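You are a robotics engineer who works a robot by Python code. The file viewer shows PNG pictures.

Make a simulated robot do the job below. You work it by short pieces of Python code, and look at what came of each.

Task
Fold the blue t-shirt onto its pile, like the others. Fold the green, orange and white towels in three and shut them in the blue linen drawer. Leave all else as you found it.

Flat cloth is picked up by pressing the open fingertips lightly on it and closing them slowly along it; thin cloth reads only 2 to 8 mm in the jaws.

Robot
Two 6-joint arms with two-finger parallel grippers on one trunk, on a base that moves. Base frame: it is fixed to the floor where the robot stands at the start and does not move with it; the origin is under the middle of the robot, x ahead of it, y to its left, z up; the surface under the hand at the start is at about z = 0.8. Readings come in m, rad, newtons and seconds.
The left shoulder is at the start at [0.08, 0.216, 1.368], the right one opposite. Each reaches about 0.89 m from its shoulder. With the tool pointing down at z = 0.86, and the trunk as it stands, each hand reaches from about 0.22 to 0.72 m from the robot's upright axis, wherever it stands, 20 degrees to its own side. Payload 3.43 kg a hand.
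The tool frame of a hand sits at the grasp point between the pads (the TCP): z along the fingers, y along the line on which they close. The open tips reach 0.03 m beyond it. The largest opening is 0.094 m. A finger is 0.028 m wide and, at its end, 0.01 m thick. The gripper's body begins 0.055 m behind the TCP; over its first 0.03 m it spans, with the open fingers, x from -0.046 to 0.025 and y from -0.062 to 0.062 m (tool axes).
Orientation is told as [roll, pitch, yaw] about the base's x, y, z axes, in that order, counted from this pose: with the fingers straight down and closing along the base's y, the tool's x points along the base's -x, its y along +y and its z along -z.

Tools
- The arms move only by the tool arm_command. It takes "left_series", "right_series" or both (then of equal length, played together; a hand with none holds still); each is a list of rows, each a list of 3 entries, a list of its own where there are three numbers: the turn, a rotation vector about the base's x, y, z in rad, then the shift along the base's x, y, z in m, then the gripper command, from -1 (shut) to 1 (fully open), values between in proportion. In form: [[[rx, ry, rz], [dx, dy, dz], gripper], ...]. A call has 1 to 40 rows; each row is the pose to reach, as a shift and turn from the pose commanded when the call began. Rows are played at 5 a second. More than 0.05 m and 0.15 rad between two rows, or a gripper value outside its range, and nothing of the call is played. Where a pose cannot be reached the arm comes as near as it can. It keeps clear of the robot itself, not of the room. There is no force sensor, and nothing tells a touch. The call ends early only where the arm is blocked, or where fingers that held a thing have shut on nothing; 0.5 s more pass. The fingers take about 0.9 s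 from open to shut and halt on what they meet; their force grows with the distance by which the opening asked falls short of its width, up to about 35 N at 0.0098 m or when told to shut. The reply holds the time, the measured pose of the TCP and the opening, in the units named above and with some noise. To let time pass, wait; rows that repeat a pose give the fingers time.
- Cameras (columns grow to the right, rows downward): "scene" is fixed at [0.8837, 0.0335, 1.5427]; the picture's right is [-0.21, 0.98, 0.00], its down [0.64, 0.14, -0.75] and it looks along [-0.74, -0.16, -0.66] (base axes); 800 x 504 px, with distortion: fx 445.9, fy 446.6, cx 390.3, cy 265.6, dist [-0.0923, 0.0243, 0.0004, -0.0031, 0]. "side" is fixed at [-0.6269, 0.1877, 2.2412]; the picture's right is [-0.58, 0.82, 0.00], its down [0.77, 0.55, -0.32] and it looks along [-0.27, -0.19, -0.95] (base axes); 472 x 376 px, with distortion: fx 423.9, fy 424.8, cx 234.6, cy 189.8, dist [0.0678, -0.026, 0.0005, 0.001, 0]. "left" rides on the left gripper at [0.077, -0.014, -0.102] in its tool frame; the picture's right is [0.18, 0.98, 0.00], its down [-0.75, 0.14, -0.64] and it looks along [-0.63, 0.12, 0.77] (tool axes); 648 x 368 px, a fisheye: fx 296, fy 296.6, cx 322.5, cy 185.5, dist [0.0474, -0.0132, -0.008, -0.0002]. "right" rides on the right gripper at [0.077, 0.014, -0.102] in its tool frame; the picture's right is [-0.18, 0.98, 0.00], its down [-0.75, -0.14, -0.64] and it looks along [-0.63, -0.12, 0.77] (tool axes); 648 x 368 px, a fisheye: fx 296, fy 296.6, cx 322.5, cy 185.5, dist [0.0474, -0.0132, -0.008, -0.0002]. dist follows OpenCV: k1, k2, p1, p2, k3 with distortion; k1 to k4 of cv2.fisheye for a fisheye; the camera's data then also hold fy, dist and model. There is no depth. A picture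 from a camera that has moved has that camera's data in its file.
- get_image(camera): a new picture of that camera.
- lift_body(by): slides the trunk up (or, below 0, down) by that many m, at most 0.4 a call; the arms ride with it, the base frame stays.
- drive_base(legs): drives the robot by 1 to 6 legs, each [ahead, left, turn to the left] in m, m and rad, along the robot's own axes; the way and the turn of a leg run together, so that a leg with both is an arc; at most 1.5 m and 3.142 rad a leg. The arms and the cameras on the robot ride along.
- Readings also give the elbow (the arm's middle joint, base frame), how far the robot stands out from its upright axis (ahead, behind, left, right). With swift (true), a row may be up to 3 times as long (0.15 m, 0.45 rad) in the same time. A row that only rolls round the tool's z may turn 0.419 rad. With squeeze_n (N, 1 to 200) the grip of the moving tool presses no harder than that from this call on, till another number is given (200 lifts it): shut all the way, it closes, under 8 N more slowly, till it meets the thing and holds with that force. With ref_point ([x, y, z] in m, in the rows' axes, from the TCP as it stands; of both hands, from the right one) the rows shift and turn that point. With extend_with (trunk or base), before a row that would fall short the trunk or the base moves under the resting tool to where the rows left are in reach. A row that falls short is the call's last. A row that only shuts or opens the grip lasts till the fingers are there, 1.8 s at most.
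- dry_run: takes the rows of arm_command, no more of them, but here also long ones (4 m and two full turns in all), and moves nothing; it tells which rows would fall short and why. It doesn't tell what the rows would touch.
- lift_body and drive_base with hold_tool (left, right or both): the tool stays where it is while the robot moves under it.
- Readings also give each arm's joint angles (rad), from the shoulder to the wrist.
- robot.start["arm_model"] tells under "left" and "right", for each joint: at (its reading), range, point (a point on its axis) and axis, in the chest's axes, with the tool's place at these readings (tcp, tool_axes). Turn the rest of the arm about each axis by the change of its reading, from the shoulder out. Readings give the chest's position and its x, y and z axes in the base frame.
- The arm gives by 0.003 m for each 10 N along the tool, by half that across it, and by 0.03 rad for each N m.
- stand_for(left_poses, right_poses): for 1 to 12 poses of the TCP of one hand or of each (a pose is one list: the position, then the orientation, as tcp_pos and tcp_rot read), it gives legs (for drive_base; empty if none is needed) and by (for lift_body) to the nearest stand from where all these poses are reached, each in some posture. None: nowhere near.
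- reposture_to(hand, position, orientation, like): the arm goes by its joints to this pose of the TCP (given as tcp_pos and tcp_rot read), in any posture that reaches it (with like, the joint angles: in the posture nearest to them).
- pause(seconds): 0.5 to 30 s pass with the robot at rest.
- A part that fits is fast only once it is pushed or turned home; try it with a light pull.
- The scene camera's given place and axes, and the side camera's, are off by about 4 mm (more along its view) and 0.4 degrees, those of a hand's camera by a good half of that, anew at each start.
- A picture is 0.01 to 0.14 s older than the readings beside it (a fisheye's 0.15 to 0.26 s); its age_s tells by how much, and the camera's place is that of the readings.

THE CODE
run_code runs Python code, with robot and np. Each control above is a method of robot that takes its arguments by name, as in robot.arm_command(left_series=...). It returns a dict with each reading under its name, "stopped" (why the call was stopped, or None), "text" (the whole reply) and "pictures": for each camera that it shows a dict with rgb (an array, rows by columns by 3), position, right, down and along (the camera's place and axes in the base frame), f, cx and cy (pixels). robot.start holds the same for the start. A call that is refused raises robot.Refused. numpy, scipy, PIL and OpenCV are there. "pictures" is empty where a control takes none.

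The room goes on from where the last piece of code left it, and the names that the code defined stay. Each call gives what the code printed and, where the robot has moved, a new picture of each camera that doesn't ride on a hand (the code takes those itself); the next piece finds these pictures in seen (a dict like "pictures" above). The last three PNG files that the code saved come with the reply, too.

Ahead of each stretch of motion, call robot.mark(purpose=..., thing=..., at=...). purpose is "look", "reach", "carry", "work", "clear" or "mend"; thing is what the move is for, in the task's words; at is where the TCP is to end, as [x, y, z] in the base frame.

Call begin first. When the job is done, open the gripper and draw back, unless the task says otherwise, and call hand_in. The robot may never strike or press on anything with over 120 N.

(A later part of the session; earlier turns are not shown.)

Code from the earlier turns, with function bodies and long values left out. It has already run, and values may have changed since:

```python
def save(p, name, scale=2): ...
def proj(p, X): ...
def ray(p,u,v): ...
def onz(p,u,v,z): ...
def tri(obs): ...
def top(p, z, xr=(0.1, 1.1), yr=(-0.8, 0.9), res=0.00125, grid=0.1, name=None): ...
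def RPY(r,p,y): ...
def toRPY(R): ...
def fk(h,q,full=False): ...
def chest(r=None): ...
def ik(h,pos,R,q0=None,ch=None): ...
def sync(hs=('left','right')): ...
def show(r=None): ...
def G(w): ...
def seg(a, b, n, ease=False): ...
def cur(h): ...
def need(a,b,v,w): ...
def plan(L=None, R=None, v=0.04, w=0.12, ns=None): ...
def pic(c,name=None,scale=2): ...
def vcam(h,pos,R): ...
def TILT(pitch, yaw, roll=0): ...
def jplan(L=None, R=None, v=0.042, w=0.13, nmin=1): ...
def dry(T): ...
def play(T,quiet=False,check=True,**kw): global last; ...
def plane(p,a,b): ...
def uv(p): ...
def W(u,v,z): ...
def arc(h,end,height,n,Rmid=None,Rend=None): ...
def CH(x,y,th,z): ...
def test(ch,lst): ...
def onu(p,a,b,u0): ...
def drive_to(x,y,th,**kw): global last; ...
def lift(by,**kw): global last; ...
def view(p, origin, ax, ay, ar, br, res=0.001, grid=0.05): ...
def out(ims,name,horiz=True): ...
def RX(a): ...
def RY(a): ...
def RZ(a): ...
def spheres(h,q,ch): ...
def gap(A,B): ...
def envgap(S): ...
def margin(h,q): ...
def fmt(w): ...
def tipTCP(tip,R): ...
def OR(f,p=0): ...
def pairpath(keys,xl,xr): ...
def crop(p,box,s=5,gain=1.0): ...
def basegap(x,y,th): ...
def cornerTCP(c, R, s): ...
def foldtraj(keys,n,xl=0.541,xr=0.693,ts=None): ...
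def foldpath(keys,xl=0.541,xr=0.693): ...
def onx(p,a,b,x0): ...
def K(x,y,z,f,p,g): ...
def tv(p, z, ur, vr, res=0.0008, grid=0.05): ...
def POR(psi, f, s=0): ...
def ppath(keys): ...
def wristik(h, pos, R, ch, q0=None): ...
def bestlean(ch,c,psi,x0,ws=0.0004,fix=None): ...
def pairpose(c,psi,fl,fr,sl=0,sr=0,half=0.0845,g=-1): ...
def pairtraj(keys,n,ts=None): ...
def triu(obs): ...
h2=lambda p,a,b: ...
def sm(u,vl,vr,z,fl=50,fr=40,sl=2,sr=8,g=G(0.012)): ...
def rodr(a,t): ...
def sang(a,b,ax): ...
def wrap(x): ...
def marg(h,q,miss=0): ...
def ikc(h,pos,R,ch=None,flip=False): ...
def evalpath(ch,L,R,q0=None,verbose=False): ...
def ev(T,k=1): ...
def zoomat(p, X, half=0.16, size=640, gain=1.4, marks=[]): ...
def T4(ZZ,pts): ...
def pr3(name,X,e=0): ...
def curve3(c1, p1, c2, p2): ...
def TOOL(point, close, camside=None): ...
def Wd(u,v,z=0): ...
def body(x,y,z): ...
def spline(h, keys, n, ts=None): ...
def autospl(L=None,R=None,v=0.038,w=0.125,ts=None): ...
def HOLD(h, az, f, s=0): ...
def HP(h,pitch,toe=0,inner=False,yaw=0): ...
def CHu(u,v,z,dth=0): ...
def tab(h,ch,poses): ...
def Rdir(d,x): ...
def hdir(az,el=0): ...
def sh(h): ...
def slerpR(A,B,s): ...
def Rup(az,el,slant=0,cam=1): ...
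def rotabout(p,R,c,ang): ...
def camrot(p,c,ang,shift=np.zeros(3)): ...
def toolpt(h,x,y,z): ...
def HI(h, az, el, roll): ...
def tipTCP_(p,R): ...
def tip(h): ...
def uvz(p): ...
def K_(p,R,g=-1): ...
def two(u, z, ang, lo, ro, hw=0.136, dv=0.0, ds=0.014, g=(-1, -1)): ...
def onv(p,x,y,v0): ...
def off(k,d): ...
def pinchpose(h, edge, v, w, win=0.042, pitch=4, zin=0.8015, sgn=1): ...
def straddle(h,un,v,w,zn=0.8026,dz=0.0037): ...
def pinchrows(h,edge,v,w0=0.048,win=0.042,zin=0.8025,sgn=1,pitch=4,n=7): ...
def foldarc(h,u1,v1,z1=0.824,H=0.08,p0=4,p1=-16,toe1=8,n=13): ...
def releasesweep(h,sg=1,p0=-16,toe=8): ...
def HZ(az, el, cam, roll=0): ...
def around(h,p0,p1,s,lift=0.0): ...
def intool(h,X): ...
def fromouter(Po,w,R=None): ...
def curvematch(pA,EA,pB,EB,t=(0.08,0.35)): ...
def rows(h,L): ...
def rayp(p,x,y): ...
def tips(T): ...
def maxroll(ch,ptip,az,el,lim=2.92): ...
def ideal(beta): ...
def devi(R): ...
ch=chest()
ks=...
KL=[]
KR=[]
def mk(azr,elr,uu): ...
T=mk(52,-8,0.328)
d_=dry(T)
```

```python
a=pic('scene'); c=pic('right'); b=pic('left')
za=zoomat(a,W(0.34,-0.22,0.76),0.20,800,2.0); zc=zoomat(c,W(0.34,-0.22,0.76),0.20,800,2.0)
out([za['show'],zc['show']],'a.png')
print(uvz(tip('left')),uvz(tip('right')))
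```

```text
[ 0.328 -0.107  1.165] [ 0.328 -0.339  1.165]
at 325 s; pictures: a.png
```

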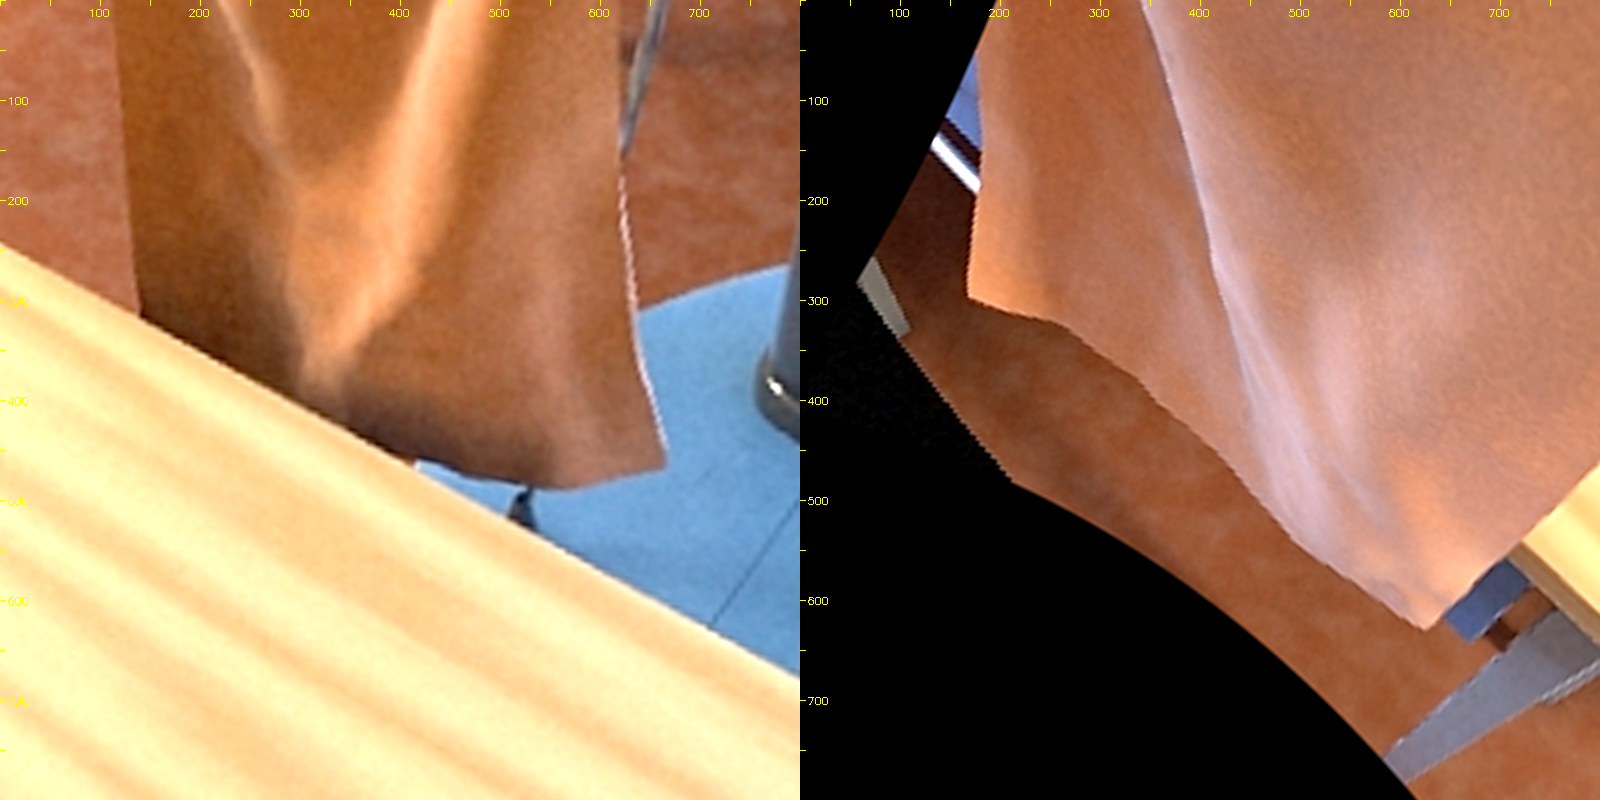

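```python
print('left bottom',triu([(za,666,467),(zc,168,297)]))
for u0 in (0.33,0.35,0.37): print('right bottom',u0,uvz(onu(zc,626,629,u0)) if len(onu(zc,626,629,u0))==3 else None, onu(zc,626,629,u0))
ch=CHu(0.14,-0.14,1.458)
for (u,z,els,azs) in [(0.558,1.165,(17,),(43,)),(0.645,1.09,(5,15),(45,60)),(0.735,1.0,(-5,5,15),(45,60)),(0.765,0.99,(-5,5),(45,60)),(0.715,0.925,(-25,-10),(45,60)),(0.65,0.88,(-35,-20),(45,60,75)),(0.598,0.826,(-45,-30),(45,60,75))]:
    for az in azs:
        for el in els:
            m,q=maxroll(ch,W(u,-0.107,z),az,el,2.88)
            print(u,z,az,el,round(m),q,devi(HI('left',az,el,m)))
print(basegap(*W(0.14,-0.14,0)[:2],np.radians(-7.35)))
```

```text
left bottom (array([ 0.2916, -0.0901,  0.7503]), array([ 6.1, -2.1,  5.9,  1.2]))
right bottom 0.33 [ 0.33  -0.375  0.792] [ 0.27932436 -0.4140603   0.79212455]
right bottom 0.35 [ 0.35  -0.372  0.733] [ 0.29948895 -0.41406893  0.7333332 ]
right bottom 0.37 [ 0.37  -0.37   0.675] [ 0.31965353 -0.41407755  0.67454186]
0.558 1.165 43 17 186 [-0.17 -0.5   0.    2.11  2.04 -0.63  1.2 ] tot 99 beta 100 res 16
0.645 1.09 45 5 169 [-0.07 -0.26  0.    1.86  1.67 -0.72  1.51] tot 101 beta 100 res 4
0.645 1.09 45 15 189 [-0.08 -0.23  0.    1.7   2.06 -0.78  1.15] tot 95 beta 95 res 17
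0.645 1.09 60 5 165 [ 0.07 -0.13  0.    1.74  1.65 -1.11  1.57] tot 105 beta 105 res 15
0.645 1.09 60 15 178 [ 0.04 -0.1   0.    1.59  1.9  -1.14  1.34] tot 102 beta 100 res 18
0.735 1.0 45 -5 170 [-0.05  0.01  0.    1.44  1.58 -0.73  1.48] tot 94 beta 95 res 10
0.735 1.0 45 5 191 [-0.05  0.04  0.    1.26  1.96 -0.81  1.11] tot 86 beta 85 res 11
0.735 1.0 45 15 208 [-0.06  0.12  0.    1.03  2.27 -0.98  0.81] tot 84 beta 80 res 30
0.735 1.0 60 -5 172 [ 0.05  0.15  0.    1.27  1.55 -1.09  1.44] tot 94 beta 95 res 17
0.735 1.0 60 5 187 [ 0.05  0.2   0.    1.07  1.81 -1.15  1.19] tot 89 beta 90 res 17
0.735 1.0 60 15 201 [ 0.03  0.29  0.    0.79  2.05 -1.29  0.94] tot 86 beta 80 res 30
0.765 0.99 45 -5 174 [-0.05  0.1   0.    1.3   1.63 -0.74  1.41] tot 90 beta 90 res 7
0.765 0.99 45 5 196 [-0.05  0.15  0.    1.1   2.01 -0.84  1.04] tot 83 beta 85 res 14
0.765 0.99 60 -5 177 [ 0.05  0.25  0.    1.09  1.59 -1.09  1.36] tot 90 beta 90 res 16
0.765 0.99 60 5 192 [ 0.05  0.32  0.    0.85  1.85 -1.17  1.1 ] tot 85 beta 85 res 19
0.715 0.925 45 -25 145 [-0.09 -0.01  0.    1.47  1.03 -0.74  1.91] tot 103 beta 95 res 41
0.715 0.925 45 -10 180 [-0.06  0.01  0.    1.26  1.65 -0.72  1.31] tot 83 beta 85 res 7
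0.715 0.925 60 -25 159 [ 0.    0.12  0.    1.32  1.14 -1.05  1.67] tot 97 beta 90 res 37
0.715 0.925 60 -10 182 [ 0.05  0.15  0.    1.08  1.55 -1.07  1.28] tot 83 beta 85 res 16
0.65 0.88 45 -35 134 [-0.16 -0.13  0.    1.57  0.79 -0.75  2.11] tot 110 beta 100 res 56
0.65 0.88 45 -20 169 [-0.1  -0.14  0.    1.4   1.41 -0.65  1.5 ] tot 85 beta 85 res 21
0.65 0.88 60 -35 152 [-0.05 -0.03  0.    1.47  0.94 -1.03  1.8 ] tot 100 beta 90 res 49
0.65 0.88 60 -20 175 [ 0.03 -0.02  0.    1.27  1.35 -1.01  1.4 ] tot 85 beta 80 res 24
0.65 0.88 75 -35 164 [ 0.01  0.1   0.    1.31  0.98 -1.27  1.58] tot 96 beta 85 res 51
0.65 0.88 75 -20 181 [ 0.08  0.15  0.    1.07  1.29 -1.29  1.29] tot 84 beta 80 res 33
0.598 0.826 45 -45 124 [-0.24 -0.19  0.    1.55  0.57 -0.73  2.29] tot 116 beta 100 res 70
0.598 0.826 45 -30 159 [-0.16 -0.22  0.    1.41  1.19 -0.57  1.67] tot 89 beta 85 res 35
0.598 0.826 60 -45 146 [-0.13 -0.12  0.    1.48  0.75 -0.97  1.91] tot 104 beta 90 res 61
0.598 0.826 60 -30 170 [-0.02 -0.12  0.    1.31  1.18 -0.93  1.48] tot 84 beta 80 res 34
0.598 0.826 75 -45 160 [-0.07 -0.01  0.    1.37  0.81 -1.19  1.65] tot 99 beta 85 res 60
0.598 0.826 75 -30 179 [ 0.04  0.02  0.    1.16  1.14 -1.2   1.33] tot 83 beta 75 res 39
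{'leg': 0.035, 'cart': 0.254, 'cable': 0.11}
at 325 s; pictures: none, as the robot has not moved
```

```python
B_=W(0.135,-0.135,0); print(basegap(B_[0],B_[1],-0.128))
robot.mark(purpose='carry',thing='orange towel',at=[float(x) for x in cur('right')[0]+Wd(0.224,0,0)])
drive_to(B_[0],B_[1],-0.128)
print(uvz(tip('left')),uvz(tip('right')))
a=pic('scene','a.png'); b=pic('left','b.png'); c=pic('right','c.png')
```

```text
{'leg': 0.042, 'cart': 0.249, 'cable': 0.115}
t 327.8 stopped None base [0.1112, -0.1539, -0.137] chest z 1.4579
  left [0.5154, -0.1578, 1.1561] [ 107.    -6.7 -142.7] w 0.0027 q [-0.18, -0.504, 0.0, 2.108, 2.044, -0.618, 2.889] err [0. 0. 0.]
  right [0.4824, -0.4295, 1.1692] [ 81.9   4.8 -46.3] w 0.007 q [0.705, -0.225, 0.0, 2.236, 1.461, -1.672, 0.515] err [0. 0. 0.]
[ 0.552 -0.11   1.165] [ 0.552 -0.341  1.165]
at 330 s; pictures: scene, side, a.png, b.png, c.png
```

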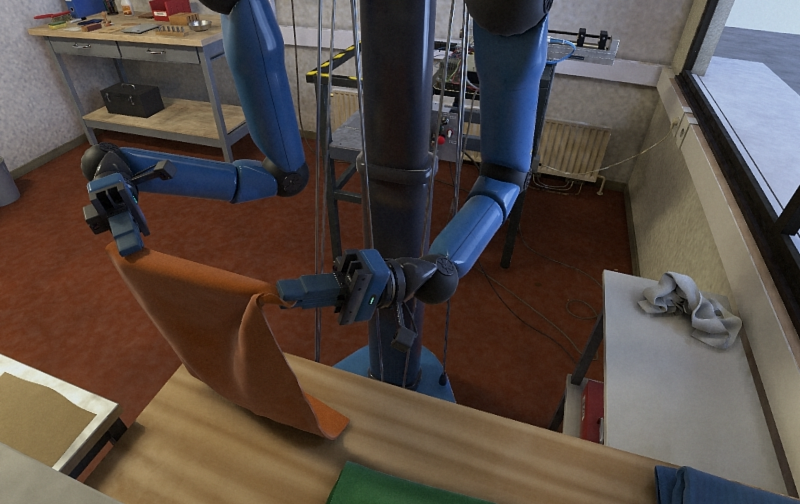

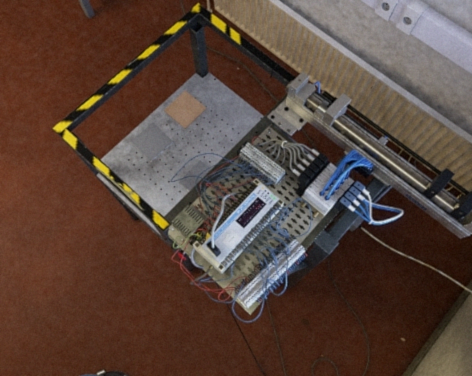

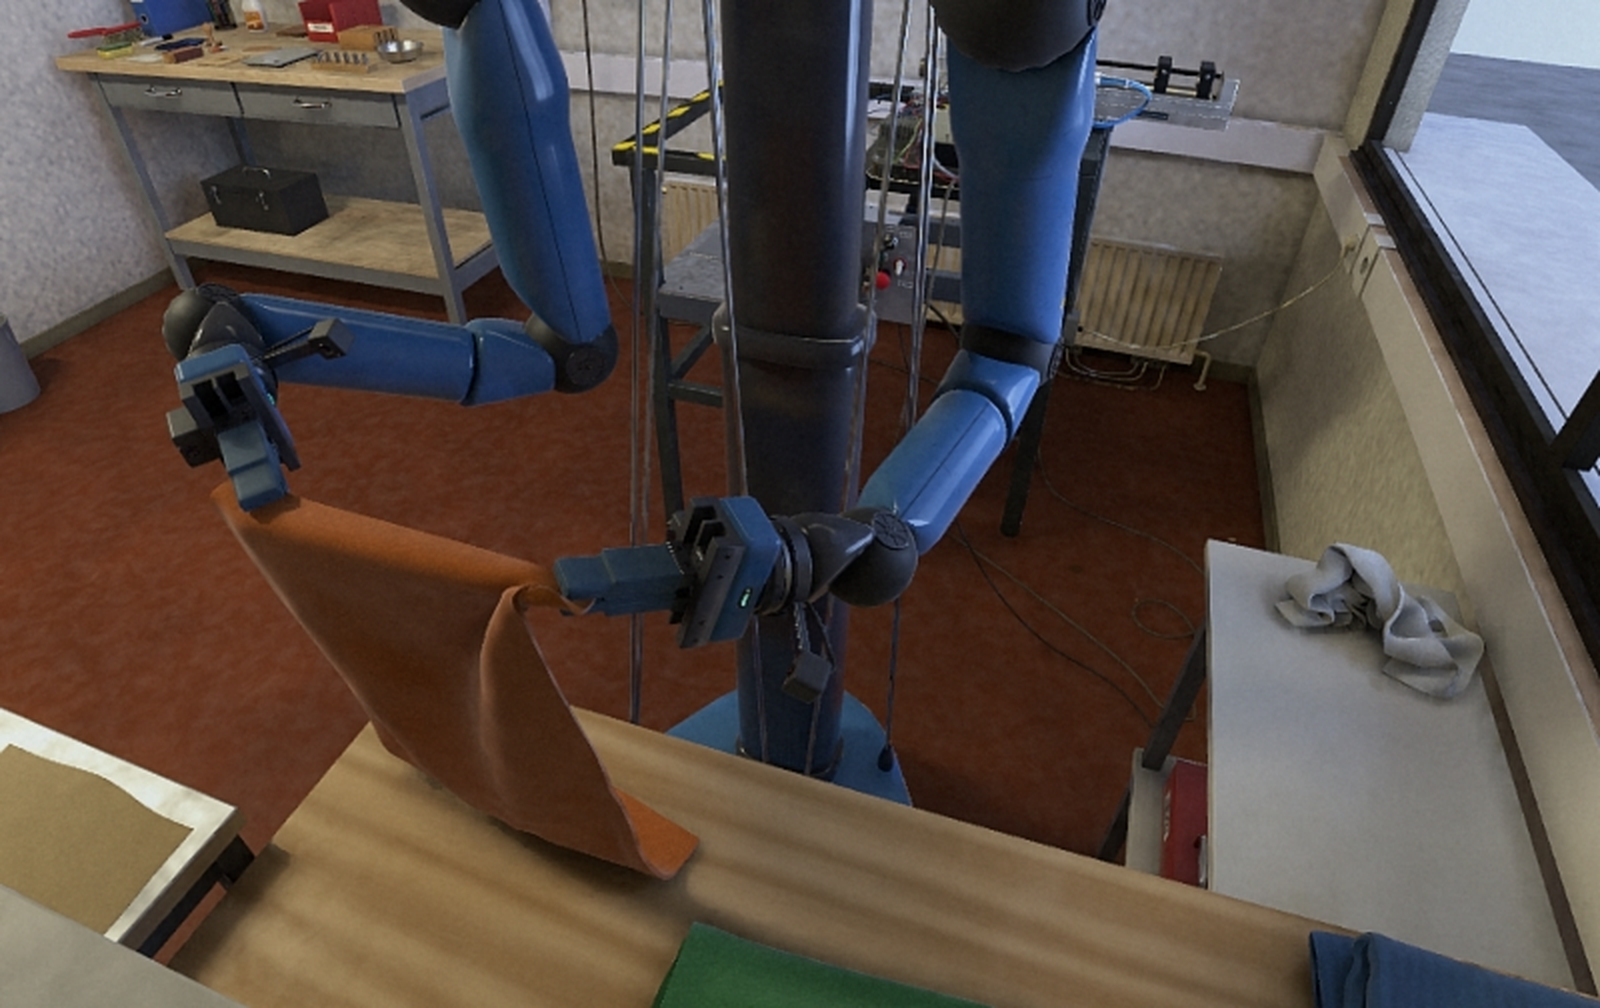

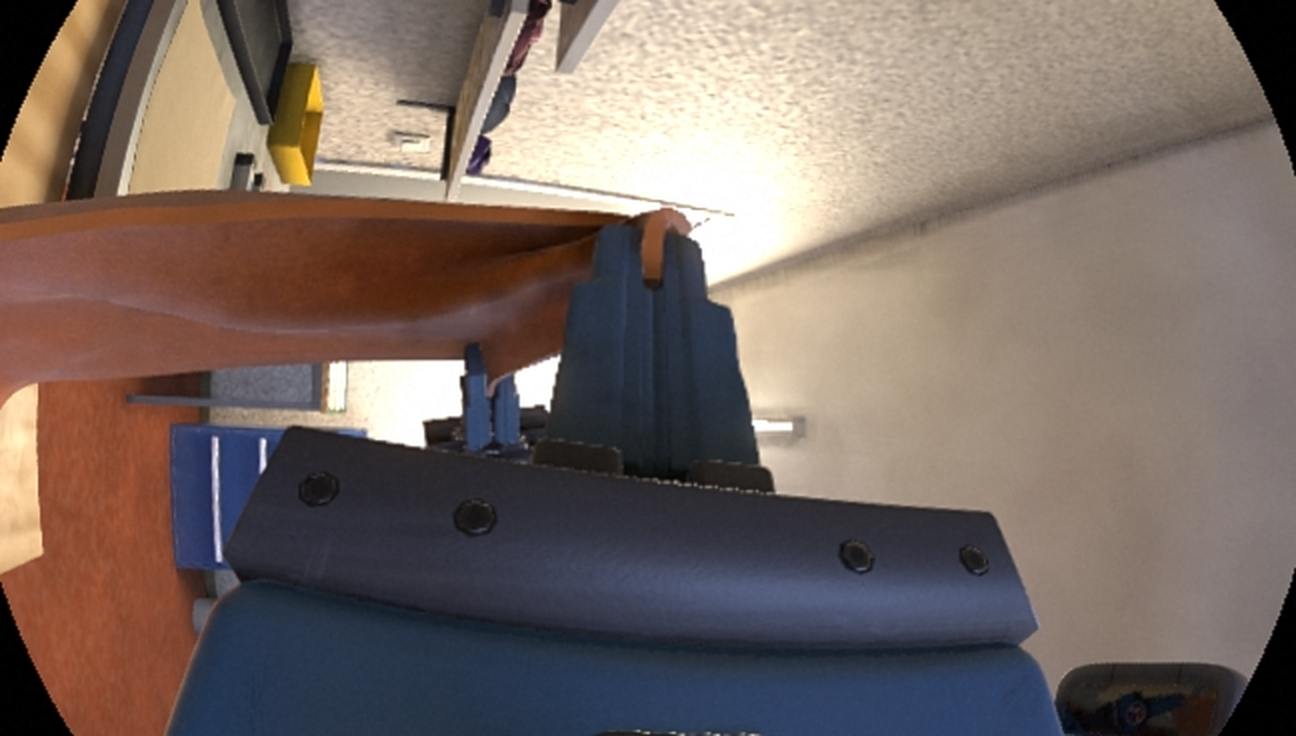

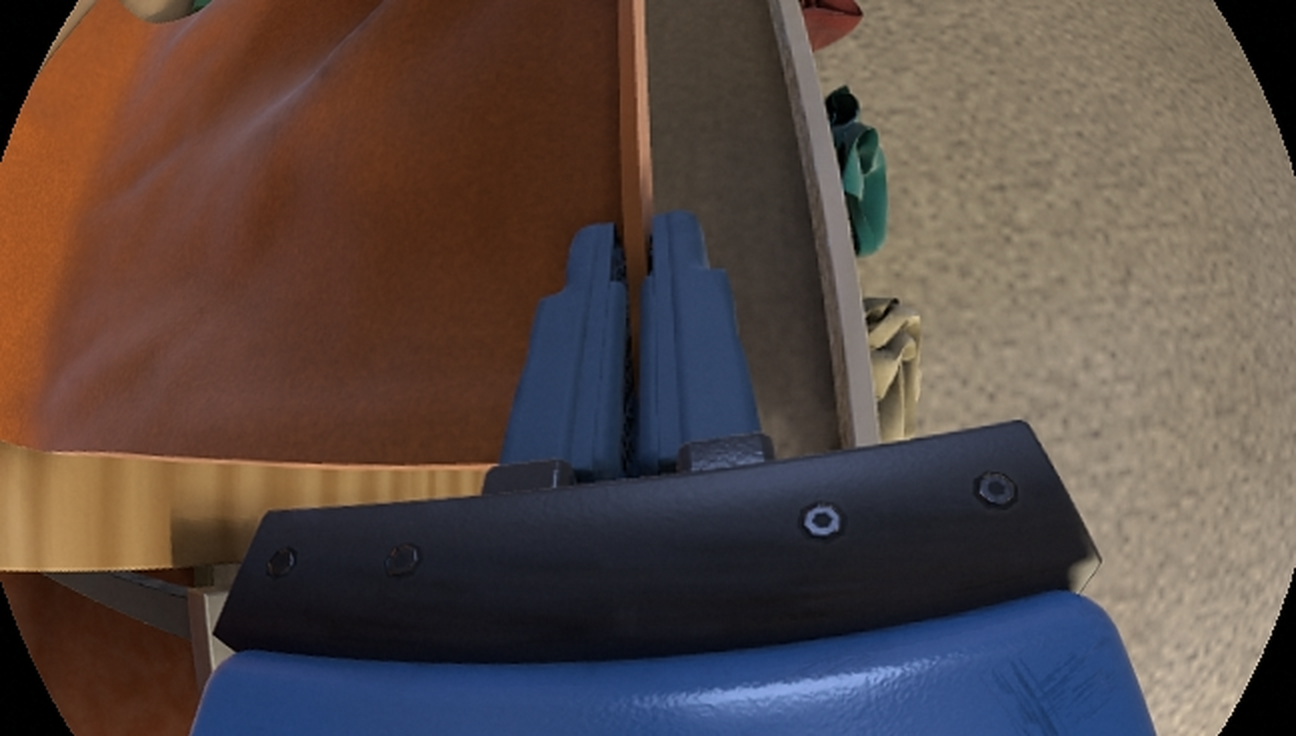

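```python
print('left free corner',uvz(onz(a,349,420,0.805)), 'bend',uvz(onz(a,333,439,0.81)))
ch=chest()
def pair(u,z,lo,ro,vl=-0.108,vr=-0.340,du=0.0,dz=0.0):
    pl=W(u,vl,z)
    az,el,rl=lo
    m,q=maxroll(ch,pl,az,el,2.88)
    return K_(pl,HI('left',az,el,min(m,rl))),K_(W(u+du,vr,z+dz),HI('right',*ro)),round(m)
ps=[pair(0.59,1.115,(44,15,200),(52,-8,5)),pair(0.64,1.055,(45,12,200),(52,-8,5)),pair(0.70,0.995,(46,8,195),(52,-8,5))]
print([p[2] for p in ps])
T=autospl(L=[p[0] for p in ps],R=[p[1] for p in ps],v=0.026,w=0.12)
print(ev(T),dry(T))
```

```text
left free corner [ 0.499 -0.063  0.805] bend [ 0.545 -0.074  0.81 ]
[188, 192, 197]
9 rows err 0.000 marg 0.11 gap 0.224 env 0.094 side every row is in reach
at 330 s; pictures: scene, side
```

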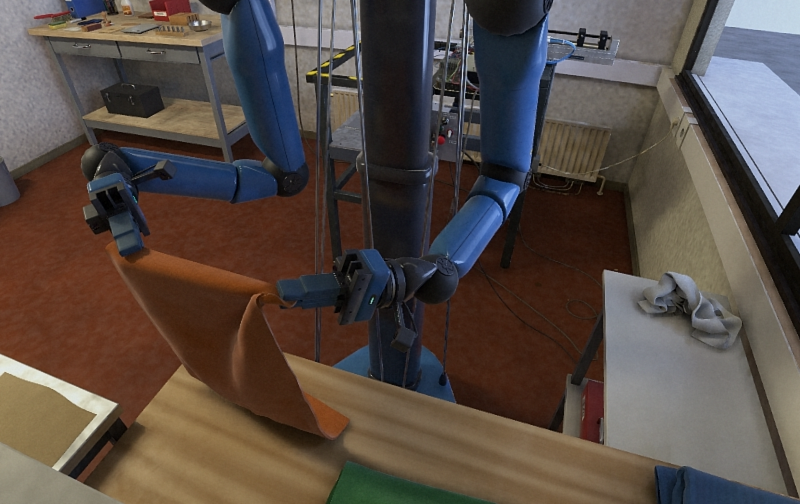

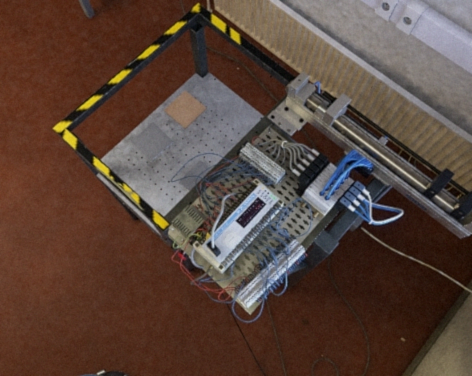

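```python
ps=[pair(0.552,1.115,(43,16,200),(52,-8,5)),pair(0.558,1.07,(44,14,200),(52,-8,5)),pair(0.59,1.035,(45,12,200),(52,-8,5)),pair(0.655,1.008,(46,10,198),(52,-8,5)),pair(0.715,0.992,(46,7,195),(52,-8,5))]
print([p[2] for p in ps])
T=autospl(L=[p[0] for p in ps],R=[p[1] for p in ps],v=0.024,w=0.12)
d_=dry(T); print(ev(T),d_)
if d_.startswith('every'):
    robot.mark(purpose='work',thing='orange towel',at=[float(x) for x in T['right'][-1][0]])
    play(T)
    a=pic('scene','a.png'); b=pic('left','b.png'); c=pic('right','c.png')
```

```text
[197, 200, 199, 197, 196]
12 rows err 0.000 marg 0.12 gap 0.224 env 0.091 side right hand would fall short: row 3, 4 (row 3: the arm would meet the robot's body; short by 0.025 m and 0.0 rad; another posture of the arm reaches the last pose; with extend_with the robot looks for a place from which the rows are in reach)
at 330 s; pictures: scene, side
```

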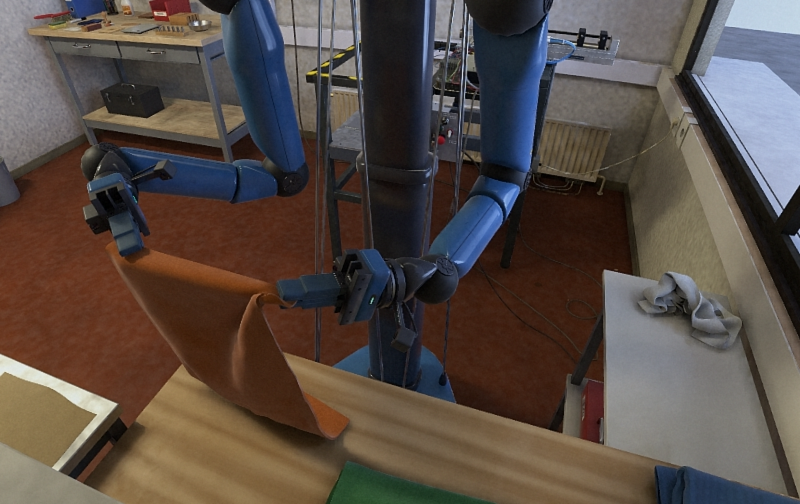

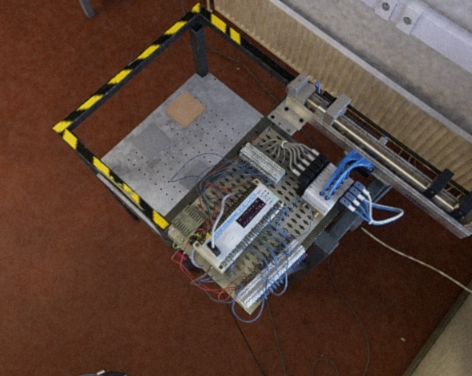

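```python
ps=[pair(0.555,1.115,(43,16,200),(55,-15,9)),pair(0.563,1.07,(44,14,200),(57,-20,12)),pair(0.595,1.035,(45,12,200),(57,-21,12)),pair(0.655,1.008,(46,10,198),(55,-18,11)),pair(0.715,0.992,(46,7,195),(54,-15,9))]
T=autospl(L=[p[0] for p in ps],R=[p[1] for p in ps],v=0.024,w=0.12)
d_=dry(T); print(ev(T),d_)
if d_.startswith('every'):
    robot.mark(purpose='work',thing='orange towel',at=[float(x) for x in T['right'][-1][0]])
    play(T)
    a=pic('scene','a.png'); b=pic('left','b.png'); c=pic('right','c.png')
```

```text
12 rows err 0.000 marg 0.12 gap 0.224 env 0.104 side every row is in reach
t 333.0 stopped None base [0.1114, -0.1539, -0.137] chest z 1.4579
  left [0.6804, -0.1755, 0.9874] [  97.3  -15.3 -145.4] w 0.0027 q [-0.042, 0.03, 0.0, 1.225, 2.035, -0.866, 2.868] err [ 2.9 -0.8 -0.9]
  right [0.6487, -0.4496, 0.9986] [ 74.8   8.8 -45.6] w 0.007 q [0.421, 0.15, 0.0, 1.372, 1.314, -1.367, 0.162] err [ 3.   0.1 -1.2]
at 334 s; pictures: scene, side, a.png, b.png, c.png
```

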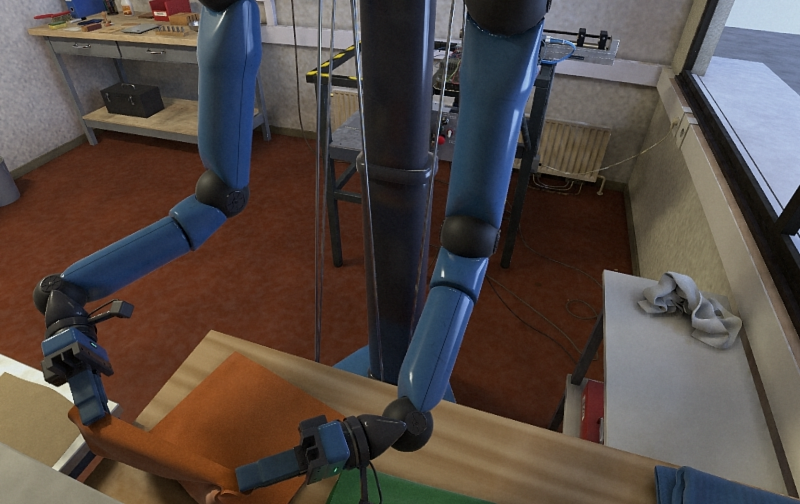

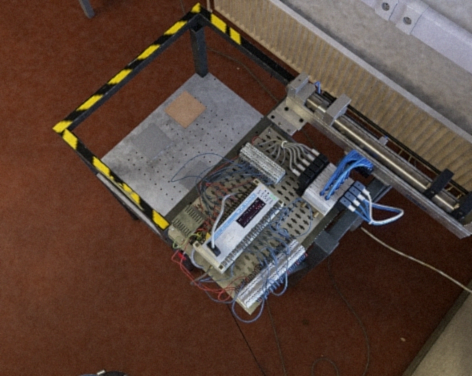

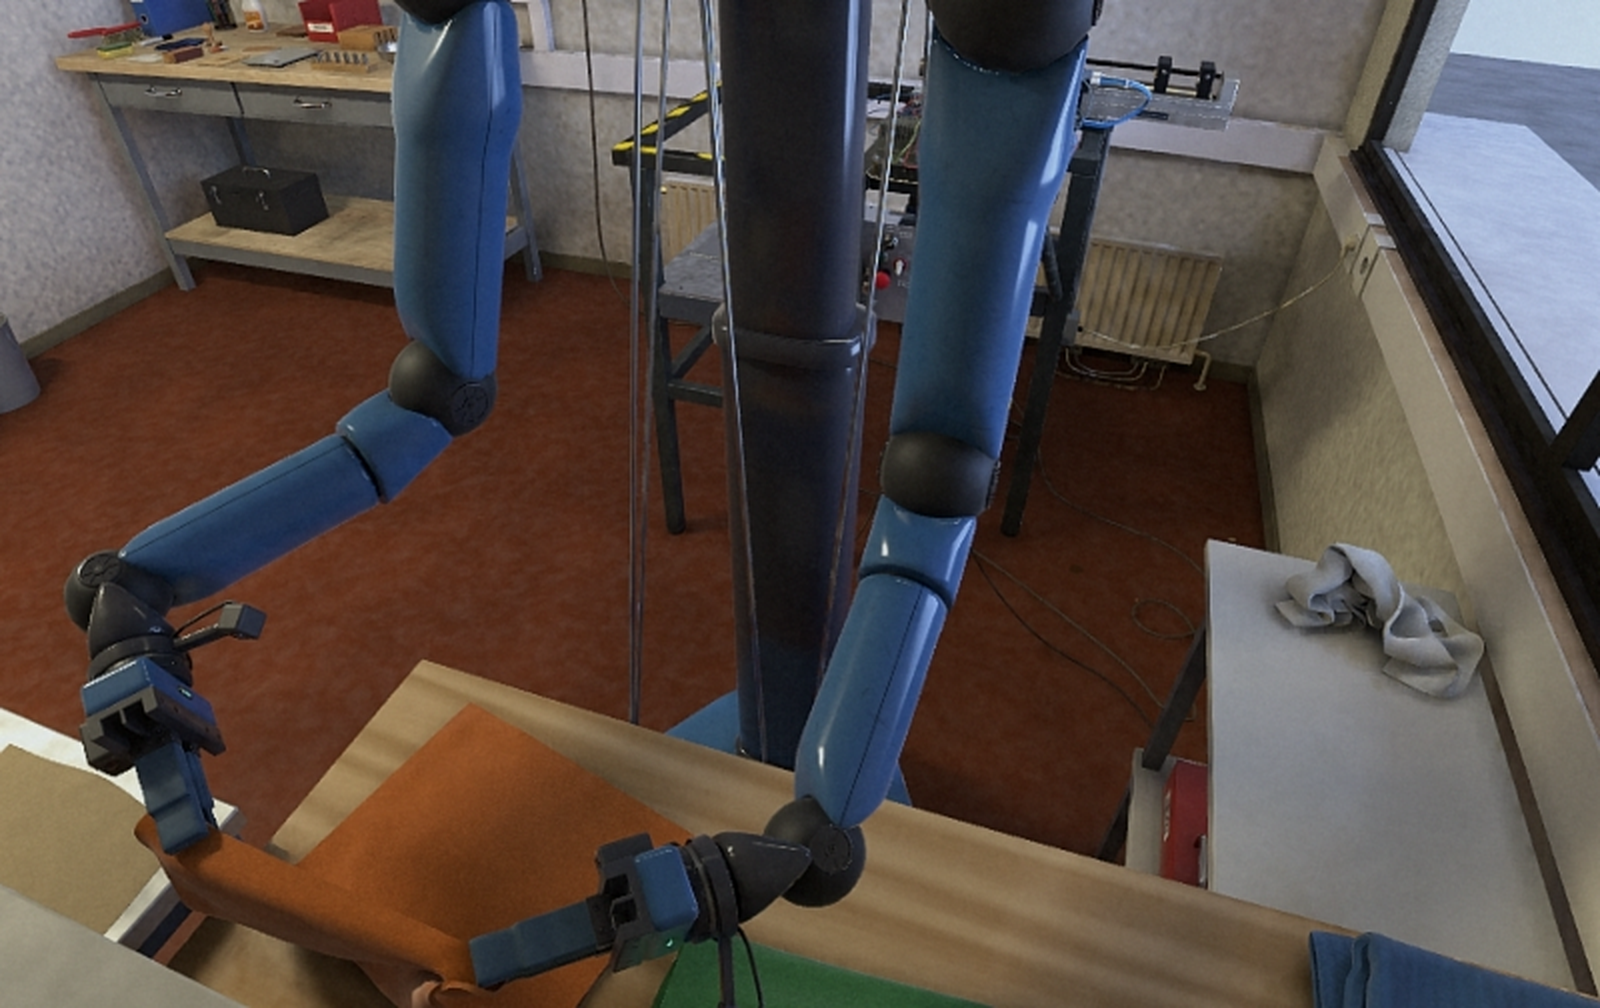

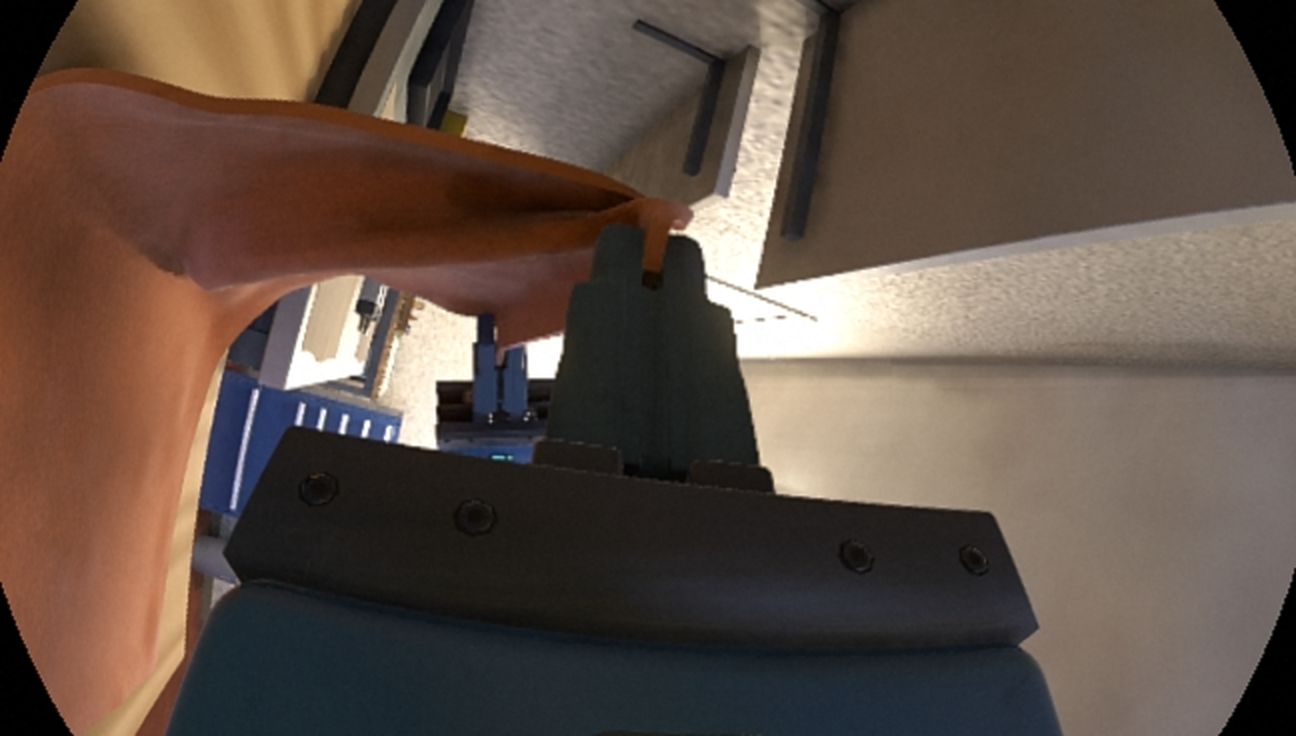

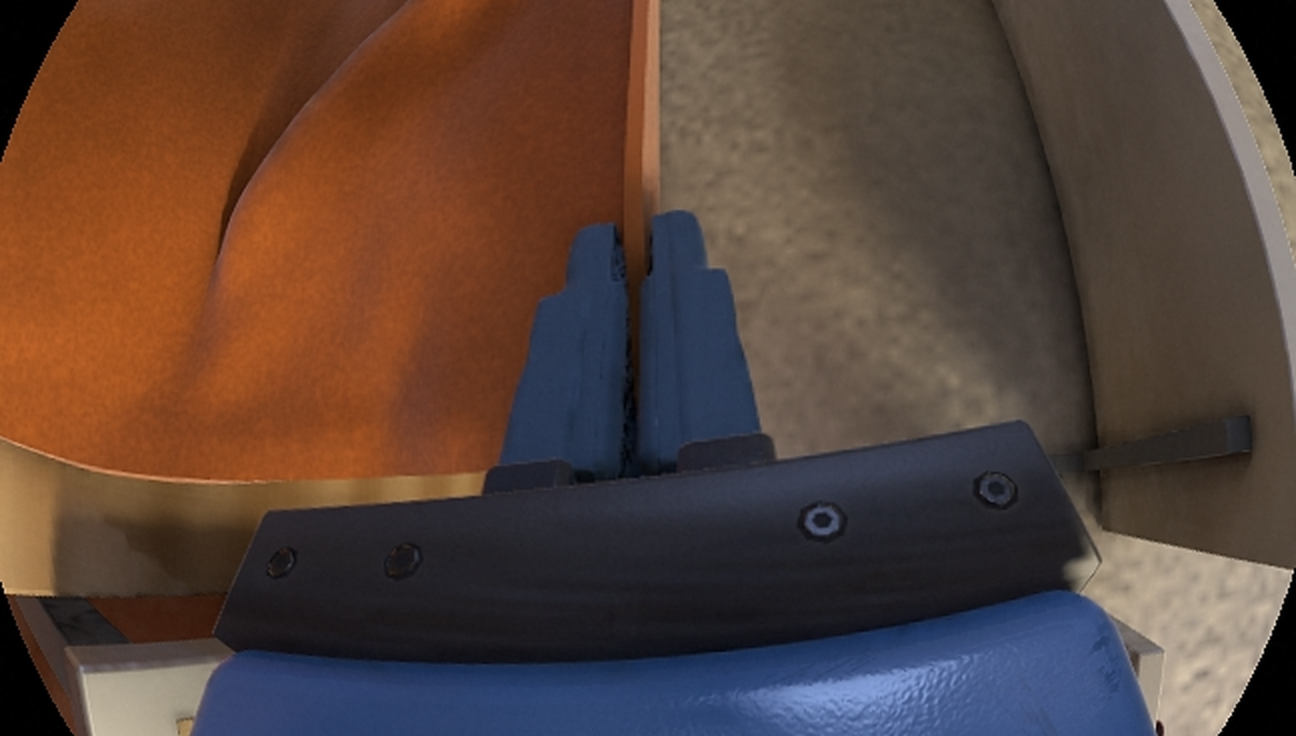

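```python
a=pic('scene')
for n,(x,y) in dict(Rfree=(235.5,351.5),edge1=(290,383),edge2=(345,417),Redge=(152,431),Redge2=(195,391),Ledge=(305,485),Ledge2=(290,503)).items(): print(n,uvz(onz(a,x,y,0.805)))
im=tv(a,0.805,(0.36,0.80),(-0.46,0.06),0.0006)
out([im],'a.png')
```

```text
Rfree [ 0.434 -0.348  0.805]
edge1 [ 0.464 -0.203  0.805]
edge2 [ 0.496 -0.073  0.805]
Redge [ 0.643 -0.39   0.805]
Redge2 [ 0.544 -0.368  0.805]
Ledge [ 0.632 -0.085  0.805]
Ledge2 [ 0.666 -0.094  0.805]
at 334 s; pictures: a.png
```

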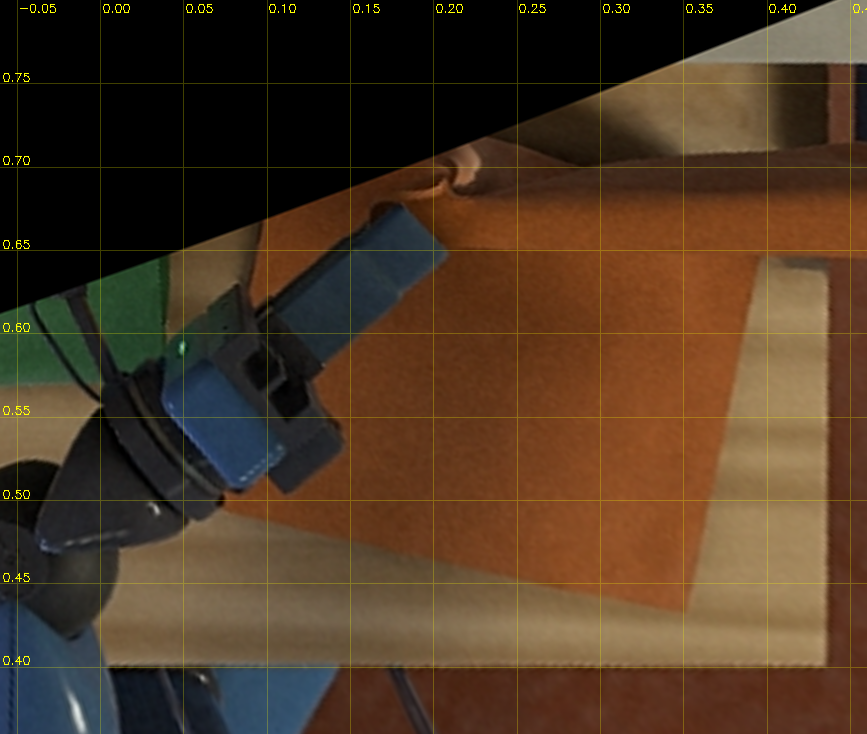

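```python
def frame(O,ang):
    an=np.radians(ang); e1=np.array([np.cos(an),np.sin(an)]); e2=np.array([-np.sin(an),np.cos(an)])
    return lambda s,t,z: W(*(np.array(O)+s*e1+t*e2),z)
FO=frame((0.434,-0.348),-12)
ch=chest()
def pr(sl,tl,zl,lo,sr,tr,zr,ro,F=None):
    F=F or FO
    pl=F(sl,tl,zl); m,q=maxroll(ch,pl,lo[0],lo[1],2.88)
    return K_(pl,HI('left',lo[0],lo[1],min(m,lo[2]))),K_(F(sr,tr,zr),HI('right',*ro)),round(m)
ps=[pr(0.275,0.285,0.985,(52,4,200),0.305,0.055,0.98,(48,-16,9)),
    pr(0.322,0.277,0.965,(57,0,200),0.335,0.044,0.958,(44,-17,10))]
print([p[2] for p in ps])
T=autospl(L=[p[0] for p in ps],R=[p[1] for p in ps],v=0.02,w=0.12)
d_=dry(T); print(ev(T),d_); print(np.round([np.linalg.norm(l-r) for l,r in tips(T)],3))
if d_.startswith('every'):
    play(T)
    a=pic('scene','a.png'); b=pic('left','b.png'); c=pic('right','c.png')
```

```text
[193, 201]
6 rows err 0.000 marg 0.09 gap 0.226 env 0.072 side every row is in reach
[0.232 0.232 0.232 0.232 0.233 0.233]
t 335.3 stopped None base [0.1114, -0.1539, -0.137] chest z 1.4579
  left [0.7694, -0.2202, 0.9646] [  90.1  -20.  -154.2] w 0.0027 q [-0.045, 0.515, 0.0, 0.511, 1.936, -1.042, 2.847] err [ 0.9 -1.2 -0.4]
  right [0.6954, -0.4873, 0.9665] [ 72.7   9.4 -56.2] w 0.007 q [0.408, 0.257, 0.0, 1.145, 1.319, -1.155, 0.113] err [ 1.8 -0.  -0.3]
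at 336 s; pictures: scene, side, a.png, b.png, c.png
```

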